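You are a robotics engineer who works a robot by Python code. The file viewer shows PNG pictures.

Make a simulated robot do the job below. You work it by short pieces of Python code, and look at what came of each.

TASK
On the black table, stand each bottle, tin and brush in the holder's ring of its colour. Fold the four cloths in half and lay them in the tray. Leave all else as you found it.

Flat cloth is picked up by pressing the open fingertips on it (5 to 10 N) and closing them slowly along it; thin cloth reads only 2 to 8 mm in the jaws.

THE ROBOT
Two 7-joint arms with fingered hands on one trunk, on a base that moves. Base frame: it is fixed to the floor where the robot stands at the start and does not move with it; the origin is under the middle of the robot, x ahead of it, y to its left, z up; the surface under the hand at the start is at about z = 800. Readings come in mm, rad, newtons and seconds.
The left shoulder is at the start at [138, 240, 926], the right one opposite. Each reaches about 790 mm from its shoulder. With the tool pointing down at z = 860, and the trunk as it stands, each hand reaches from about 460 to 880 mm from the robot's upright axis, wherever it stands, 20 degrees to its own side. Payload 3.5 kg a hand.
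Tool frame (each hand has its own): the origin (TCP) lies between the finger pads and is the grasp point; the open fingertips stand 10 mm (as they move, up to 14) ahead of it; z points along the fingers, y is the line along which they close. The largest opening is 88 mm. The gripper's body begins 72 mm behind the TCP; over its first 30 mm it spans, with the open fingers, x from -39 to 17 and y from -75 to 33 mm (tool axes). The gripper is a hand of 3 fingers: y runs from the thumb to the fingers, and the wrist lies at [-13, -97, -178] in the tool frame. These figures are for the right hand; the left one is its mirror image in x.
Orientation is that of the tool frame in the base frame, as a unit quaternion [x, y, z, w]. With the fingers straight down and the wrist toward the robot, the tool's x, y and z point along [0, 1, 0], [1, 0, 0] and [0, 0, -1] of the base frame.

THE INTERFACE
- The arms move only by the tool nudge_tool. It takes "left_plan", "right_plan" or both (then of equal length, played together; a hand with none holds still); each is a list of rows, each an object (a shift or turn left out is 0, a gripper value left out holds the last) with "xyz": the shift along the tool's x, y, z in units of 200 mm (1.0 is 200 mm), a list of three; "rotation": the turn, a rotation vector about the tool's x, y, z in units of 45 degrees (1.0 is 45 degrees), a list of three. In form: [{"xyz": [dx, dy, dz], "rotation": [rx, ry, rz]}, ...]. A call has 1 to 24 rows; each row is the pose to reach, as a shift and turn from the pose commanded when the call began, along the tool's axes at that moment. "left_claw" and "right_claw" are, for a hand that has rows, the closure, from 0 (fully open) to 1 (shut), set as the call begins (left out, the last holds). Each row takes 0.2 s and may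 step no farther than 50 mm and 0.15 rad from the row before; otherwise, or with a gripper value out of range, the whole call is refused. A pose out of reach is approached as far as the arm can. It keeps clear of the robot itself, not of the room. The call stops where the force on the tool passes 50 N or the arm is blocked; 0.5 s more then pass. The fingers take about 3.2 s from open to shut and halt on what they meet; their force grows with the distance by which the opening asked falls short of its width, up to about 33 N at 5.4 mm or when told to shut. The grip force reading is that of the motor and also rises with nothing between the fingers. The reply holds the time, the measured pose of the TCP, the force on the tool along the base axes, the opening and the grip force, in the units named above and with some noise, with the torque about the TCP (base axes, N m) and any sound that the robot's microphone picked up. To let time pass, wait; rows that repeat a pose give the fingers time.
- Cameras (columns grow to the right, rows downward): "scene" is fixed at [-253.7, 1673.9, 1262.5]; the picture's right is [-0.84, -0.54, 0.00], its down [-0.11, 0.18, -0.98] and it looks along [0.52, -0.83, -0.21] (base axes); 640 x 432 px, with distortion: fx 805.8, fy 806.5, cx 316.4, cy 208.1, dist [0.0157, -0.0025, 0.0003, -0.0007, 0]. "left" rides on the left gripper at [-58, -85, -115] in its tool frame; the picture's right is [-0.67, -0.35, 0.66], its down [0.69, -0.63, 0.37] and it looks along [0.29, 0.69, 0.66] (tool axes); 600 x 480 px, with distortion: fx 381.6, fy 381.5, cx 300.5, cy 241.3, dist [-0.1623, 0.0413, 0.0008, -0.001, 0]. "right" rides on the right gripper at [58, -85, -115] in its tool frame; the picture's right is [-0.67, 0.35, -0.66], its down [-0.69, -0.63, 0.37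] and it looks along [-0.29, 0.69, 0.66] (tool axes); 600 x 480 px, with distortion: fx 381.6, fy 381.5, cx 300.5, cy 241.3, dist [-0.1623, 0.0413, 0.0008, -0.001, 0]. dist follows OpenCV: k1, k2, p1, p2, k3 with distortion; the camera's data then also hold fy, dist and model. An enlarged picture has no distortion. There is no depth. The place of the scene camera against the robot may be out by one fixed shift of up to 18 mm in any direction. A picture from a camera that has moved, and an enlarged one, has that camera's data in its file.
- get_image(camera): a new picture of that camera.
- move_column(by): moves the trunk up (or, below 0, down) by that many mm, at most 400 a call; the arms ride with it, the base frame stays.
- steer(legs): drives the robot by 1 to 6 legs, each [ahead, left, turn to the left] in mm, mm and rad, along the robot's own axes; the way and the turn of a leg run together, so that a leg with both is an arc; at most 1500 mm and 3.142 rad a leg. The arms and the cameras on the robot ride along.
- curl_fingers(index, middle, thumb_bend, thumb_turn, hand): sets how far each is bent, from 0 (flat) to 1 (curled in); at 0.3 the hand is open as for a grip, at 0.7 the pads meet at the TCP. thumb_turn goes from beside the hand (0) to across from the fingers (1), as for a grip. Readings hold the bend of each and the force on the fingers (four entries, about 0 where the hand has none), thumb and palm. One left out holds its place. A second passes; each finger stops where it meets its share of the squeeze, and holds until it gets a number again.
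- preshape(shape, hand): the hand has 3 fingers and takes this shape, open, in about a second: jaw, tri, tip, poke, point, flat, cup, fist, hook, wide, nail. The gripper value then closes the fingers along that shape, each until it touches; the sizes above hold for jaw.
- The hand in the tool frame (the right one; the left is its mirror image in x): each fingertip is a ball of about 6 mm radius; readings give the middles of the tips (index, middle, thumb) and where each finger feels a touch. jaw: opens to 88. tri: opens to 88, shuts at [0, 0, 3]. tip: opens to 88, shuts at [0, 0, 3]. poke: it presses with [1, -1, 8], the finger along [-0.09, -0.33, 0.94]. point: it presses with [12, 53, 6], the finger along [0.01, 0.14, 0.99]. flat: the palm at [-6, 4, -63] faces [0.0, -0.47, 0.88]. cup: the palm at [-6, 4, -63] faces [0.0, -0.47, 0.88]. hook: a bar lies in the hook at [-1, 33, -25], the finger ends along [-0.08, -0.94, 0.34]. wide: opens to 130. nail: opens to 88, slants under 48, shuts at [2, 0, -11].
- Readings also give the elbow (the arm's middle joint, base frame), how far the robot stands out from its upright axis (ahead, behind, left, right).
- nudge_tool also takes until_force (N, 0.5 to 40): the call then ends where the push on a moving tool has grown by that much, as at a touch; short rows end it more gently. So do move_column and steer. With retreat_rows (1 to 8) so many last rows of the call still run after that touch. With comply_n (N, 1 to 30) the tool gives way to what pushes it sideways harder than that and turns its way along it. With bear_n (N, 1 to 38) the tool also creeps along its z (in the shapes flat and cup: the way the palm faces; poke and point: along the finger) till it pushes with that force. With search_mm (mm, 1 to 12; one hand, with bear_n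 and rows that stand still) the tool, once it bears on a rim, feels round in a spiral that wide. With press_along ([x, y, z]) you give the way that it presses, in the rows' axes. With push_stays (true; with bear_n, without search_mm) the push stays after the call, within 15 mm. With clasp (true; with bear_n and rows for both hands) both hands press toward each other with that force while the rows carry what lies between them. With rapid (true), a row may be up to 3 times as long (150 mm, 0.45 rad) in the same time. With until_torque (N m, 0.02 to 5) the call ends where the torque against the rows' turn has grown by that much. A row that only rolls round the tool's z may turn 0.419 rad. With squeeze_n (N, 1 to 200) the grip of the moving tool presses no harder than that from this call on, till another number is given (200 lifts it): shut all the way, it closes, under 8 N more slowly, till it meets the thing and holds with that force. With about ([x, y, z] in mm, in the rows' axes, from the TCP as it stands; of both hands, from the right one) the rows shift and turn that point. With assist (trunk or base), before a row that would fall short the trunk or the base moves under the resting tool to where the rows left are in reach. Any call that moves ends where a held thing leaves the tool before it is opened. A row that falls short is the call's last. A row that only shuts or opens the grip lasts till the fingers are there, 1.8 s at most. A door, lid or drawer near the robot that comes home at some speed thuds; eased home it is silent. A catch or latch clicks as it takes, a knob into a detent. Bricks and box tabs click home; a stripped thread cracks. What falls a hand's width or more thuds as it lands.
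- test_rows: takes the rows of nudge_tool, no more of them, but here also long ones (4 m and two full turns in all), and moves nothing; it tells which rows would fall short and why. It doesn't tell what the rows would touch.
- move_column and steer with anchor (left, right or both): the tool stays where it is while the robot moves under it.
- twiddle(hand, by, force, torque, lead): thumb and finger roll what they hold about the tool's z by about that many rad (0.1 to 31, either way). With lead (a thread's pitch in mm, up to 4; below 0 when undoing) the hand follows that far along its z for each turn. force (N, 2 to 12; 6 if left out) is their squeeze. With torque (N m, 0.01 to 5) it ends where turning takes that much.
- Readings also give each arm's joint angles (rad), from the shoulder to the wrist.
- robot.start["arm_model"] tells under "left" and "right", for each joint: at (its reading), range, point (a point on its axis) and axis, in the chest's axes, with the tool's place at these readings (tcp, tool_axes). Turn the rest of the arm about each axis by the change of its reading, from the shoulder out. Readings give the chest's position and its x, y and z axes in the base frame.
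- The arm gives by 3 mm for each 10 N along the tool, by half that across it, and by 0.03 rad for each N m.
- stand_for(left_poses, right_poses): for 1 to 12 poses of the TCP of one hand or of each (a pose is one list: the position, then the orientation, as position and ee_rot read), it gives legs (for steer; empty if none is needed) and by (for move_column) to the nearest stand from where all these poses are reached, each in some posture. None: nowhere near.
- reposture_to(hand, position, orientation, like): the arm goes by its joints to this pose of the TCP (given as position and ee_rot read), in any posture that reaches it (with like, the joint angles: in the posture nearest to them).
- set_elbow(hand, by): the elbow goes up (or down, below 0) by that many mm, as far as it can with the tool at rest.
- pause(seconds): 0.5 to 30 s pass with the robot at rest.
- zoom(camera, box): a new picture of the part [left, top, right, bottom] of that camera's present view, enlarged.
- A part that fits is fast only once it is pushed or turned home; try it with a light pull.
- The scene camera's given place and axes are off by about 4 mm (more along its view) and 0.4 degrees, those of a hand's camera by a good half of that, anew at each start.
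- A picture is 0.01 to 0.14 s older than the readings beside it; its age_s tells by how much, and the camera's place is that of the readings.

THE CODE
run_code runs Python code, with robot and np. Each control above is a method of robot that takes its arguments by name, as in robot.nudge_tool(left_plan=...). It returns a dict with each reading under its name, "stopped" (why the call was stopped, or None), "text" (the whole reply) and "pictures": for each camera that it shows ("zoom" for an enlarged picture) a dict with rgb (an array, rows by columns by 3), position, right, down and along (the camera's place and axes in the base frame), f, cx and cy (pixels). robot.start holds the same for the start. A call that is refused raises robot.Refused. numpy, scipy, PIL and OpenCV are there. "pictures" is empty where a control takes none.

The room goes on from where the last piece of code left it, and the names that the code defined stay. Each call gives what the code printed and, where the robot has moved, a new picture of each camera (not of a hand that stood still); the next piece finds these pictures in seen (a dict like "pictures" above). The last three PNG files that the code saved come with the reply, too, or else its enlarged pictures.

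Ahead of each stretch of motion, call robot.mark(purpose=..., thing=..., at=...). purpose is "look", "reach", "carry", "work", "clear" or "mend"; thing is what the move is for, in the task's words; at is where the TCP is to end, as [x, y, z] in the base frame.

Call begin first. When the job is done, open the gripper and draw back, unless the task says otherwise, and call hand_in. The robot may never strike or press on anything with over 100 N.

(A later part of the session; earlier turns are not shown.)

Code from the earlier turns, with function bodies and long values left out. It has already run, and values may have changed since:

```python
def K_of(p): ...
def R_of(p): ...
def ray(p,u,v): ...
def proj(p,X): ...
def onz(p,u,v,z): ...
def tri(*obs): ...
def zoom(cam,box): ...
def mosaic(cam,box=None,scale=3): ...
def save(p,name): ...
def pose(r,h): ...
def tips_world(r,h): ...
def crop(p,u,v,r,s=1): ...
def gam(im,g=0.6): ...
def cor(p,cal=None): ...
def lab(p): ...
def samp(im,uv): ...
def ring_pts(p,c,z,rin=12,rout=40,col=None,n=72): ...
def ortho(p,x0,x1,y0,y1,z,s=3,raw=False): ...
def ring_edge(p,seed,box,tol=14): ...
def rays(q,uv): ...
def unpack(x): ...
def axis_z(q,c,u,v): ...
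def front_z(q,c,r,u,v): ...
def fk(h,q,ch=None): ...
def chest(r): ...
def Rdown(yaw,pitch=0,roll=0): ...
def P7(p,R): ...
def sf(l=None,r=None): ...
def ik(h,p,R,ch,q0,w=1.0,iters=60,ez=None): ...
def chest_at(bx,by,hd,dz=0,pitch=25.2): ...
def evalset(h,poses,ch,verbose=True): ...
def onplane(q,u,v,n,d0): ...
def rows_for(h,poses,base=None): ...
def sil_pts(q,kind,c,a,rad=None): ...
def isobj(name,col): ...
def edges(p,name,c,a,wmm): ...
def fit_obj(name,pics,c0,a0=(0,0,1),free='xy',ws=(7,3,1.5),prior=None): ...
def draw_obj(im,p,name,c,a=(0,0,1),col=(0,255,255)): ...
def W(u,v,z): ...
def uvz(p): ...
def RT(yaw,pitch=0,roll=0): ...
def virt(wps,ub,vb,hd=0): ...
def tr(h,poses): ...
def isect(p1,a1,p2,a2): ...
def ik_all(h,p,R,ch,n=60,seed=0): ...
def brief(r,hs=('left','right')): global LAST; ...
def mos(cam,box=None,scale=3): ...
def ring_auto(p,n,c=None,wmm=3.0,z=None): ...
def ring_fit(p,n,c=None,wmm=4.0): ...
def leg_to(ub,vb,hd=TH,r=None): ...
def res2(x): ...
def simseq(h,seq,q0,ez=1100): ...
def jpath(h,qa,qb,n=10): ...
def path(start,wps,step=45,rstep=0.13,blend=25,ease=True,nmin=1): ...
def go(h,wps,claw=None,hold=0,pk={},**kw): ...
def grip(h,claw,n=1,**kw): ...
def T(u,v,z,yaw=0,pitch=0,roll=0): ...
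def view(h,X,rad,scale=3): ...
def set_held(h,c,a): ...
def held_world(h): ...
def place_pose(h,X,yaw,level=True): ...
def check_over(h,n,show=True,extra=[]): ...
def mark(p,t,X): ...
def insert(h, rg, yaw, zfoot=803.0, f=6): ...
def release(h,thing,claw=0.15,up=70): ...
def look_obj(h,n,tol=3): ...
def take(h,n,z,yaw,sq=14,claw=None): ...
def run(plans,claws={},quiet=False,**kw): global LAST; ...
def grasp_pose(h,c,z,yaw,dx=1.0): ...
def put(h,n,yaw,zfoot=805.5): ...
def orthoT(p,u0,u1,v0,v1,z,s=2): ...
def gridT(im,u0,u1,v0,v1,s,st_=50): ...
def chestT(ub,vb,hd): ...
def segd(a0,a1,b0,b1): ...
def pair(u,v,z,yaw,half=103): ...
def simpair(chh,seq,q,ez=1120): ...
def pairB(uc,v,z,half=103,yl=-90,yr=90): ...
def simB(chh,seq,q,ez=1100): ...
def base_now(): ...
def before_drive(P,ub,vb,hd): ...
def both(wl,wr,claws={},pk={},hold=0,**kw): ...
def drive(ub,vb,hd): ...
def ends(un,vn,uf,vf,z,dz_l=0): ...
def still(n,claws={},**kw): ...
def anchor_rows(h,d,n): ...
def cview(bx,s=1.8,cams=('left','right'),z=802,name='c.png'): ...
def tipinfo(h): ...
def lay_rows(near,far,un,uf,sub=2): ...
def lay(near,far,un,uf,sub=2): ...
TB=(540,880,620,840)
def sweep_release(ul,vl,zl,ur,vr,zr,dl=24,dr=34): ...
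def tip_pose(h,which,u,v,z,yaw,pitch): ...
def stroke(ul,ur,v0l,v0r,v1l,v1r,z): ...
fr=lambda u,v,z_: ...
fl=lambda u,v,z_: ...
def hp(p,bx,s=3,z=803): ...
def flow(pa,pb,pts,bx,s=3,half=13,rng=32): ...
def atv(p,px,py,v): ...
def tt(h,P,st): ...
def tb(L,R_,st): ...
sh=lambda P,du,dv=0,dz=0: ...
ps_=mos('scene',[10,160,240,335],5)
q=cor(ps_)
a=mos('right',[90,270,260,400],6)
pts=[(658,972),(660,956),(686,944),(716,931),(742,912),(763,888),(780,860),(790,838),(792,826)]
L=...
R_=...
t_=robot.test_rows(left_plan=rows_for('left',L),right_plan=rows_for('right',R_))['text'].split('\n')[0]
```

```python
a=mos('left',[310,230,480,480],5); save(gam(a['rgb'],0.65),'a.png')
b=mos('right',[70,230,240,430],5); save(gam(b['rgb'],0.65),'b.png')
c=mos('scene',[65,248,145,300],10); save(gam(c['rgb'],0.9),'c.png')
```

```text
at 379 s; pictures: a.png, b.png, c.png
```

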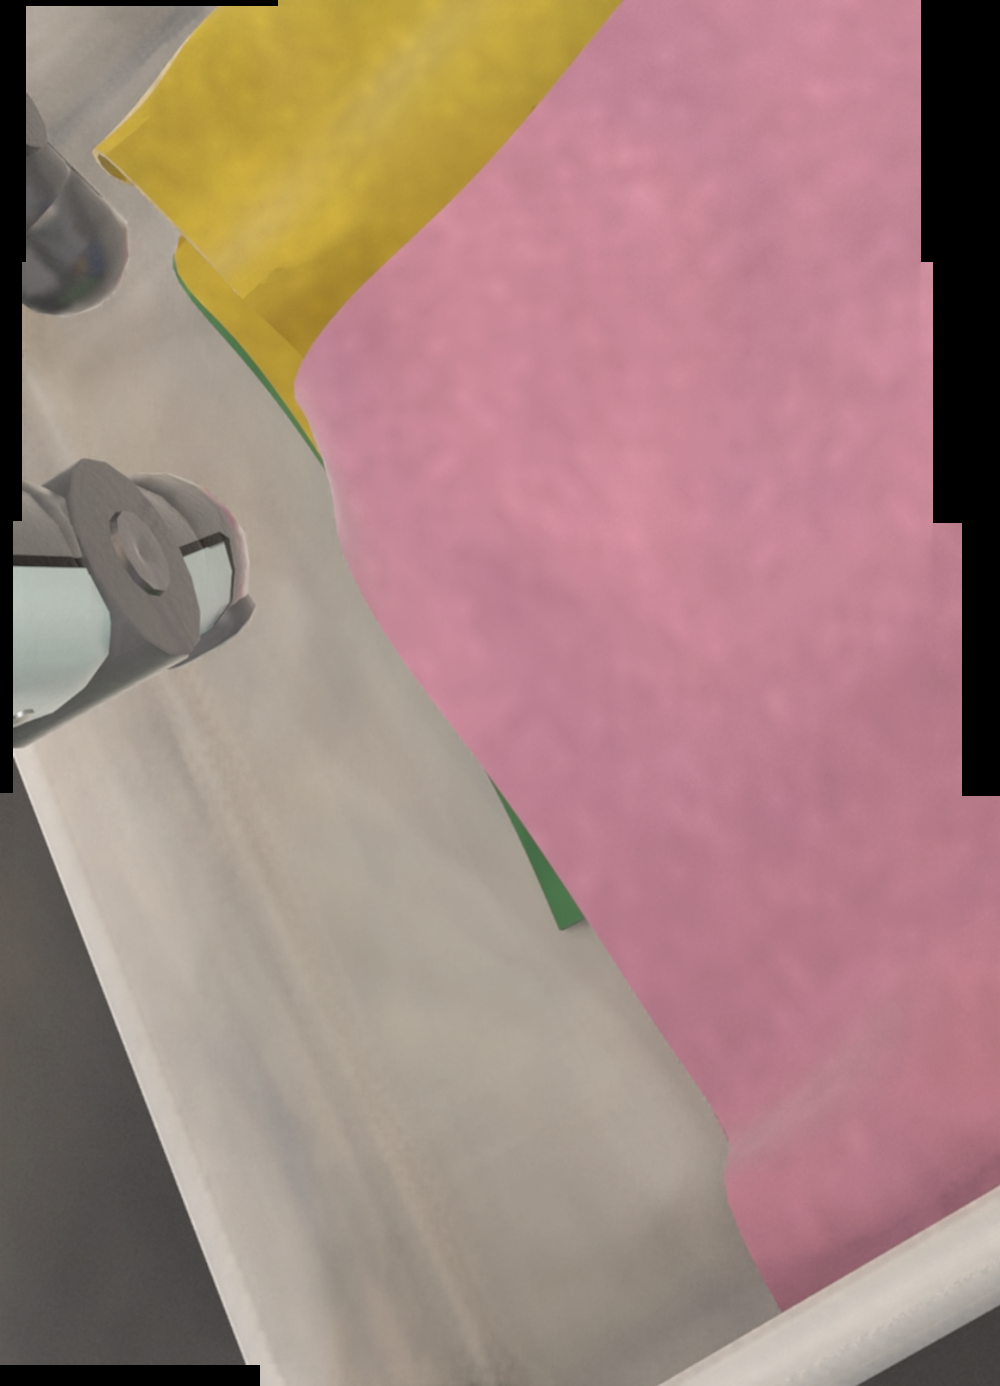

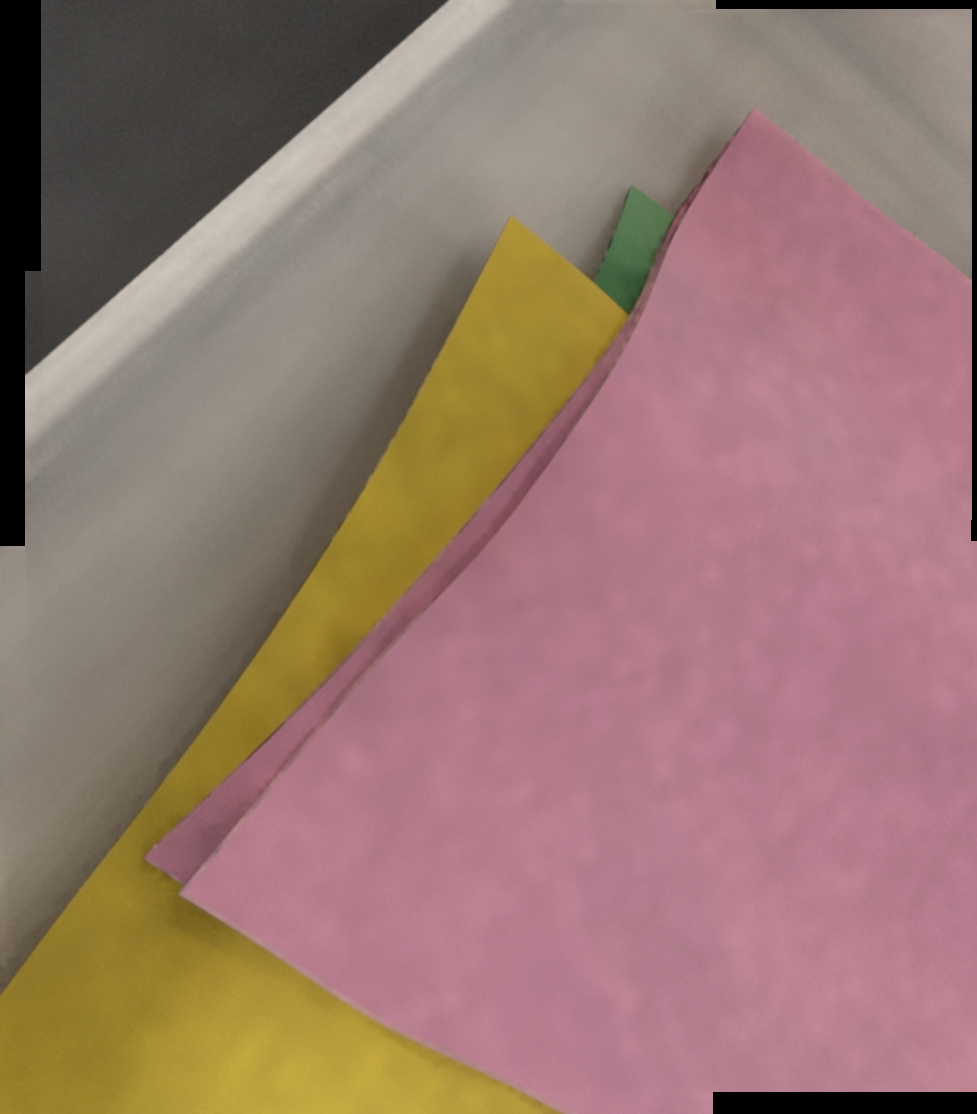

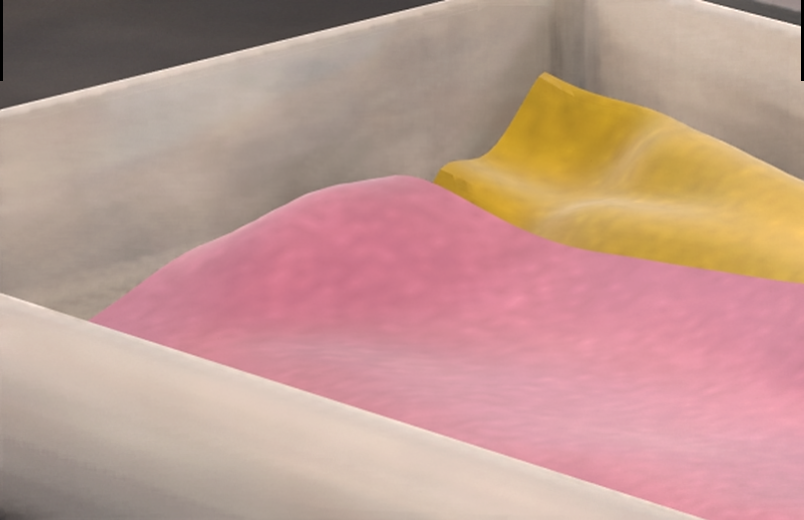

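```python
mark('clear','pink cloth',W(660,900,1010))
both([T(770,810,985,-85),T(660,900,1010,-70)],[T(600,720,985,80),T(540,640,1010,55)],claws={'left':0,'right':0},pk=dict(step=32,blend=[40]),hold=3)
a=mos('left',[130,0,600,330],2.6); save(gam(a['rgb'],0.75),'a.png')
b=mos('scene',[30,170,240,345],5); save(gam(b['rgb'],0.8),'b.png')
p_=cview((500,920,590,880),2.0,z=818)
```

```text
left rows 12 miss [ 0.3  1.1 -0.7]
   right rows 12 miss [-0.1  0.8  0.4]
t 381.3 stopped None | sound: []
  left uvz [ 660.3  901.1 1009.3] ypr [-70.1   0.1   0. ] F [0.0, -2.1, 1.6] w 80.2 gf 0.1 ff [0.0, 0.0, 0.1, 0.0, 0.1, 0.0] elbow [ 507.3 1241.4 1110. ] q [ 1.   1.3 -0.5  2.2  2.  -1.4  0.4]
  right uvz [ 539.9  640.8 1010.4] ypr [55.   0.   0.1] F [1.2, 2.4, 0.5] w 81.7 gf 0.1 ff [0.0, 0.0, 0.0, 0.0, 0.0, 0.0] elbow [ 406.6  280.  1188. ] q [ 1.5  1.3 -1.1  2.5  1.8 -1.1  0.8]
at 386 s; pictures: scene, right, left, a.png, b.png, c.png
```

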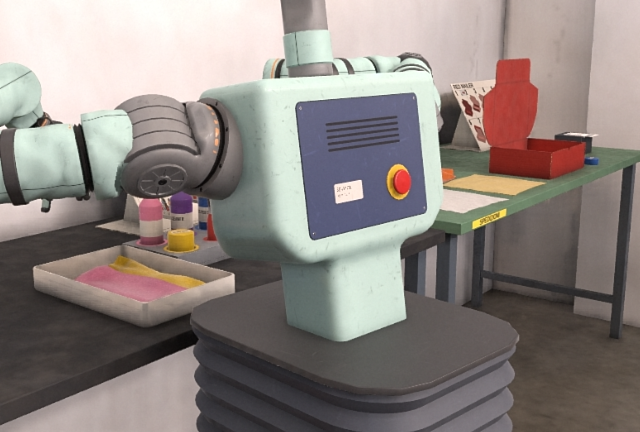

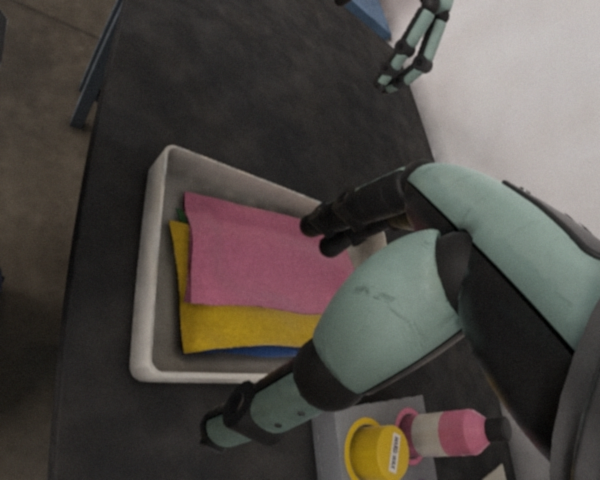

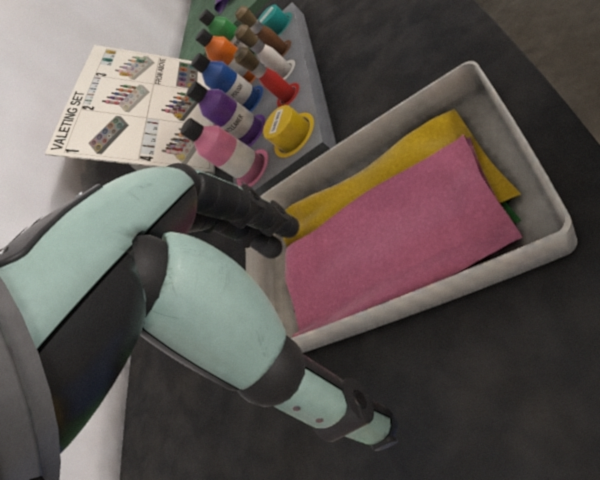

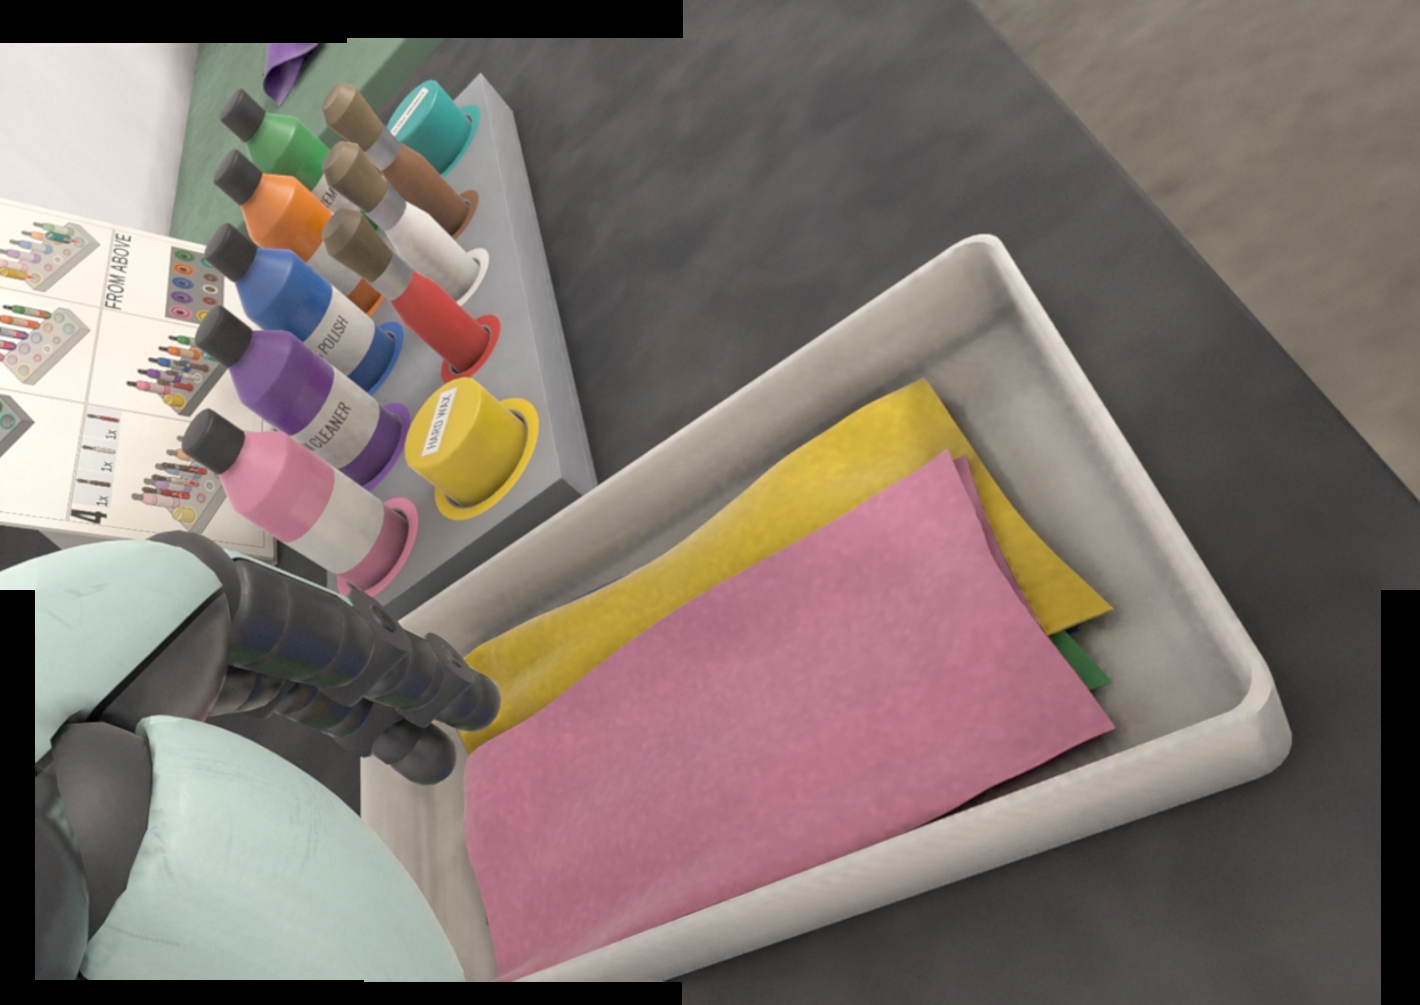

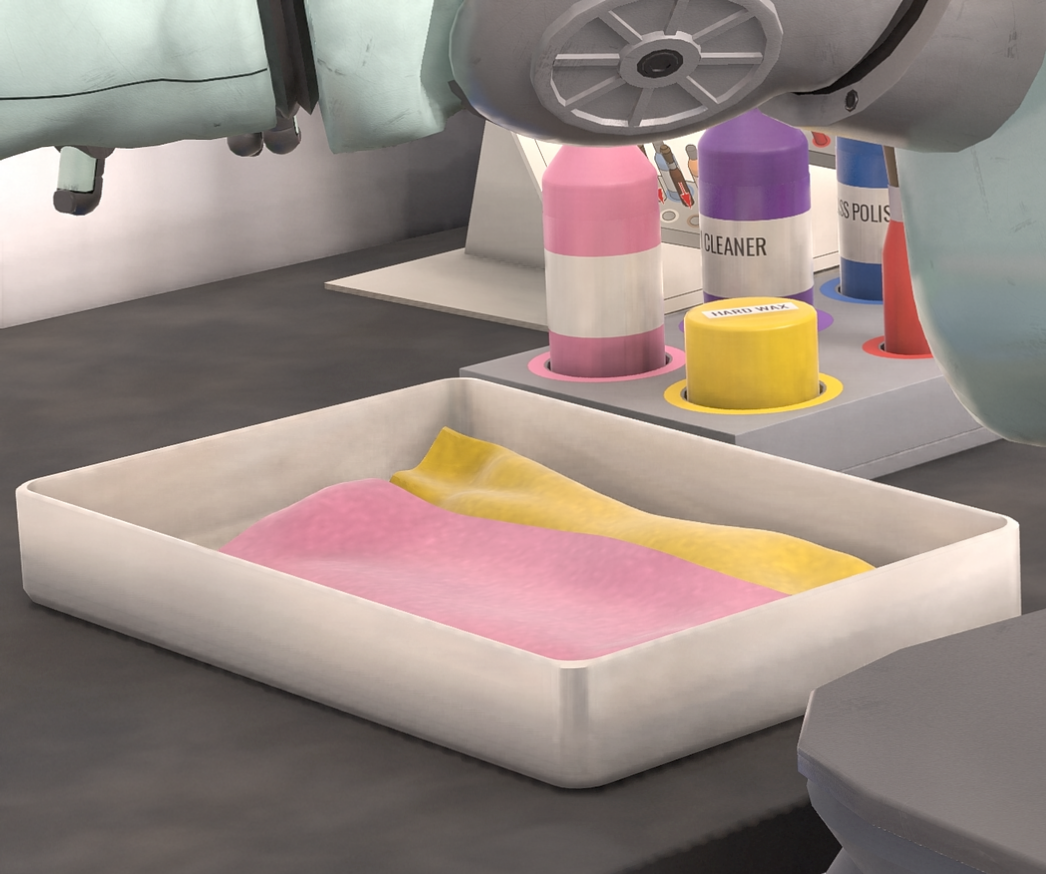

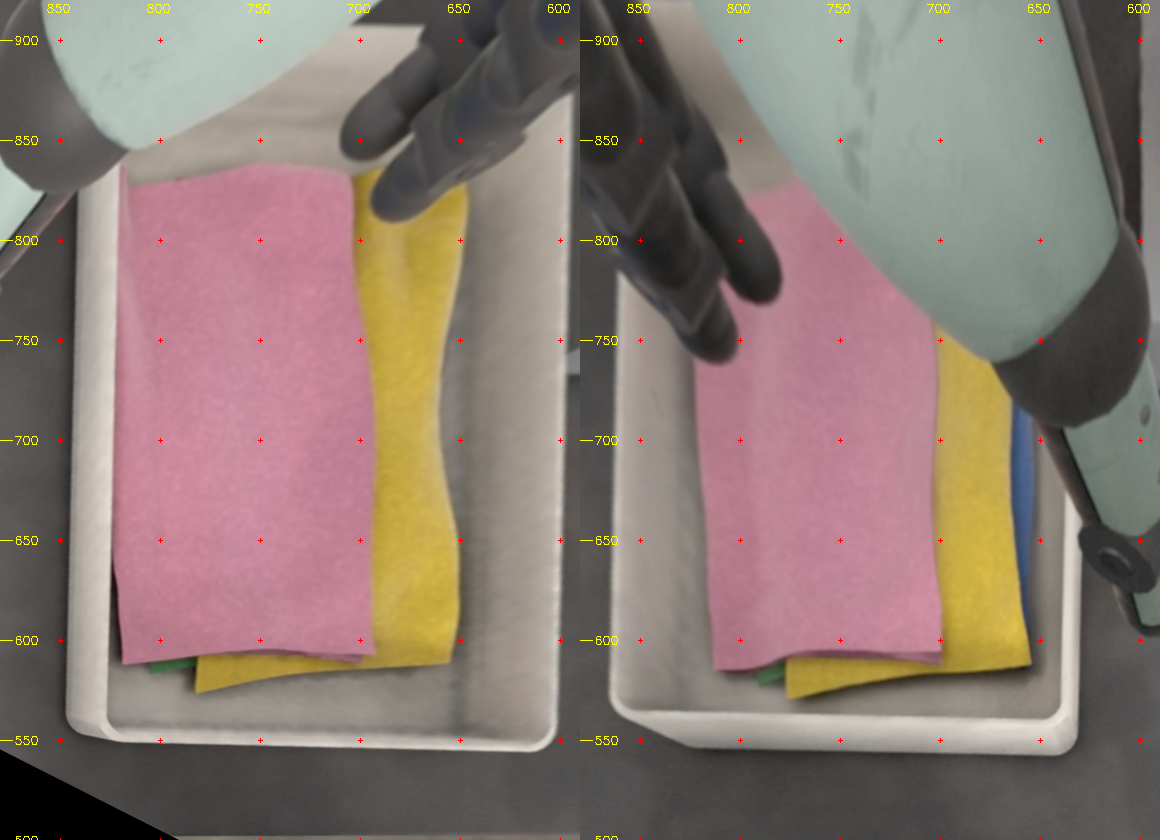

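Request:
hand_in()

```text
Handed in.
```

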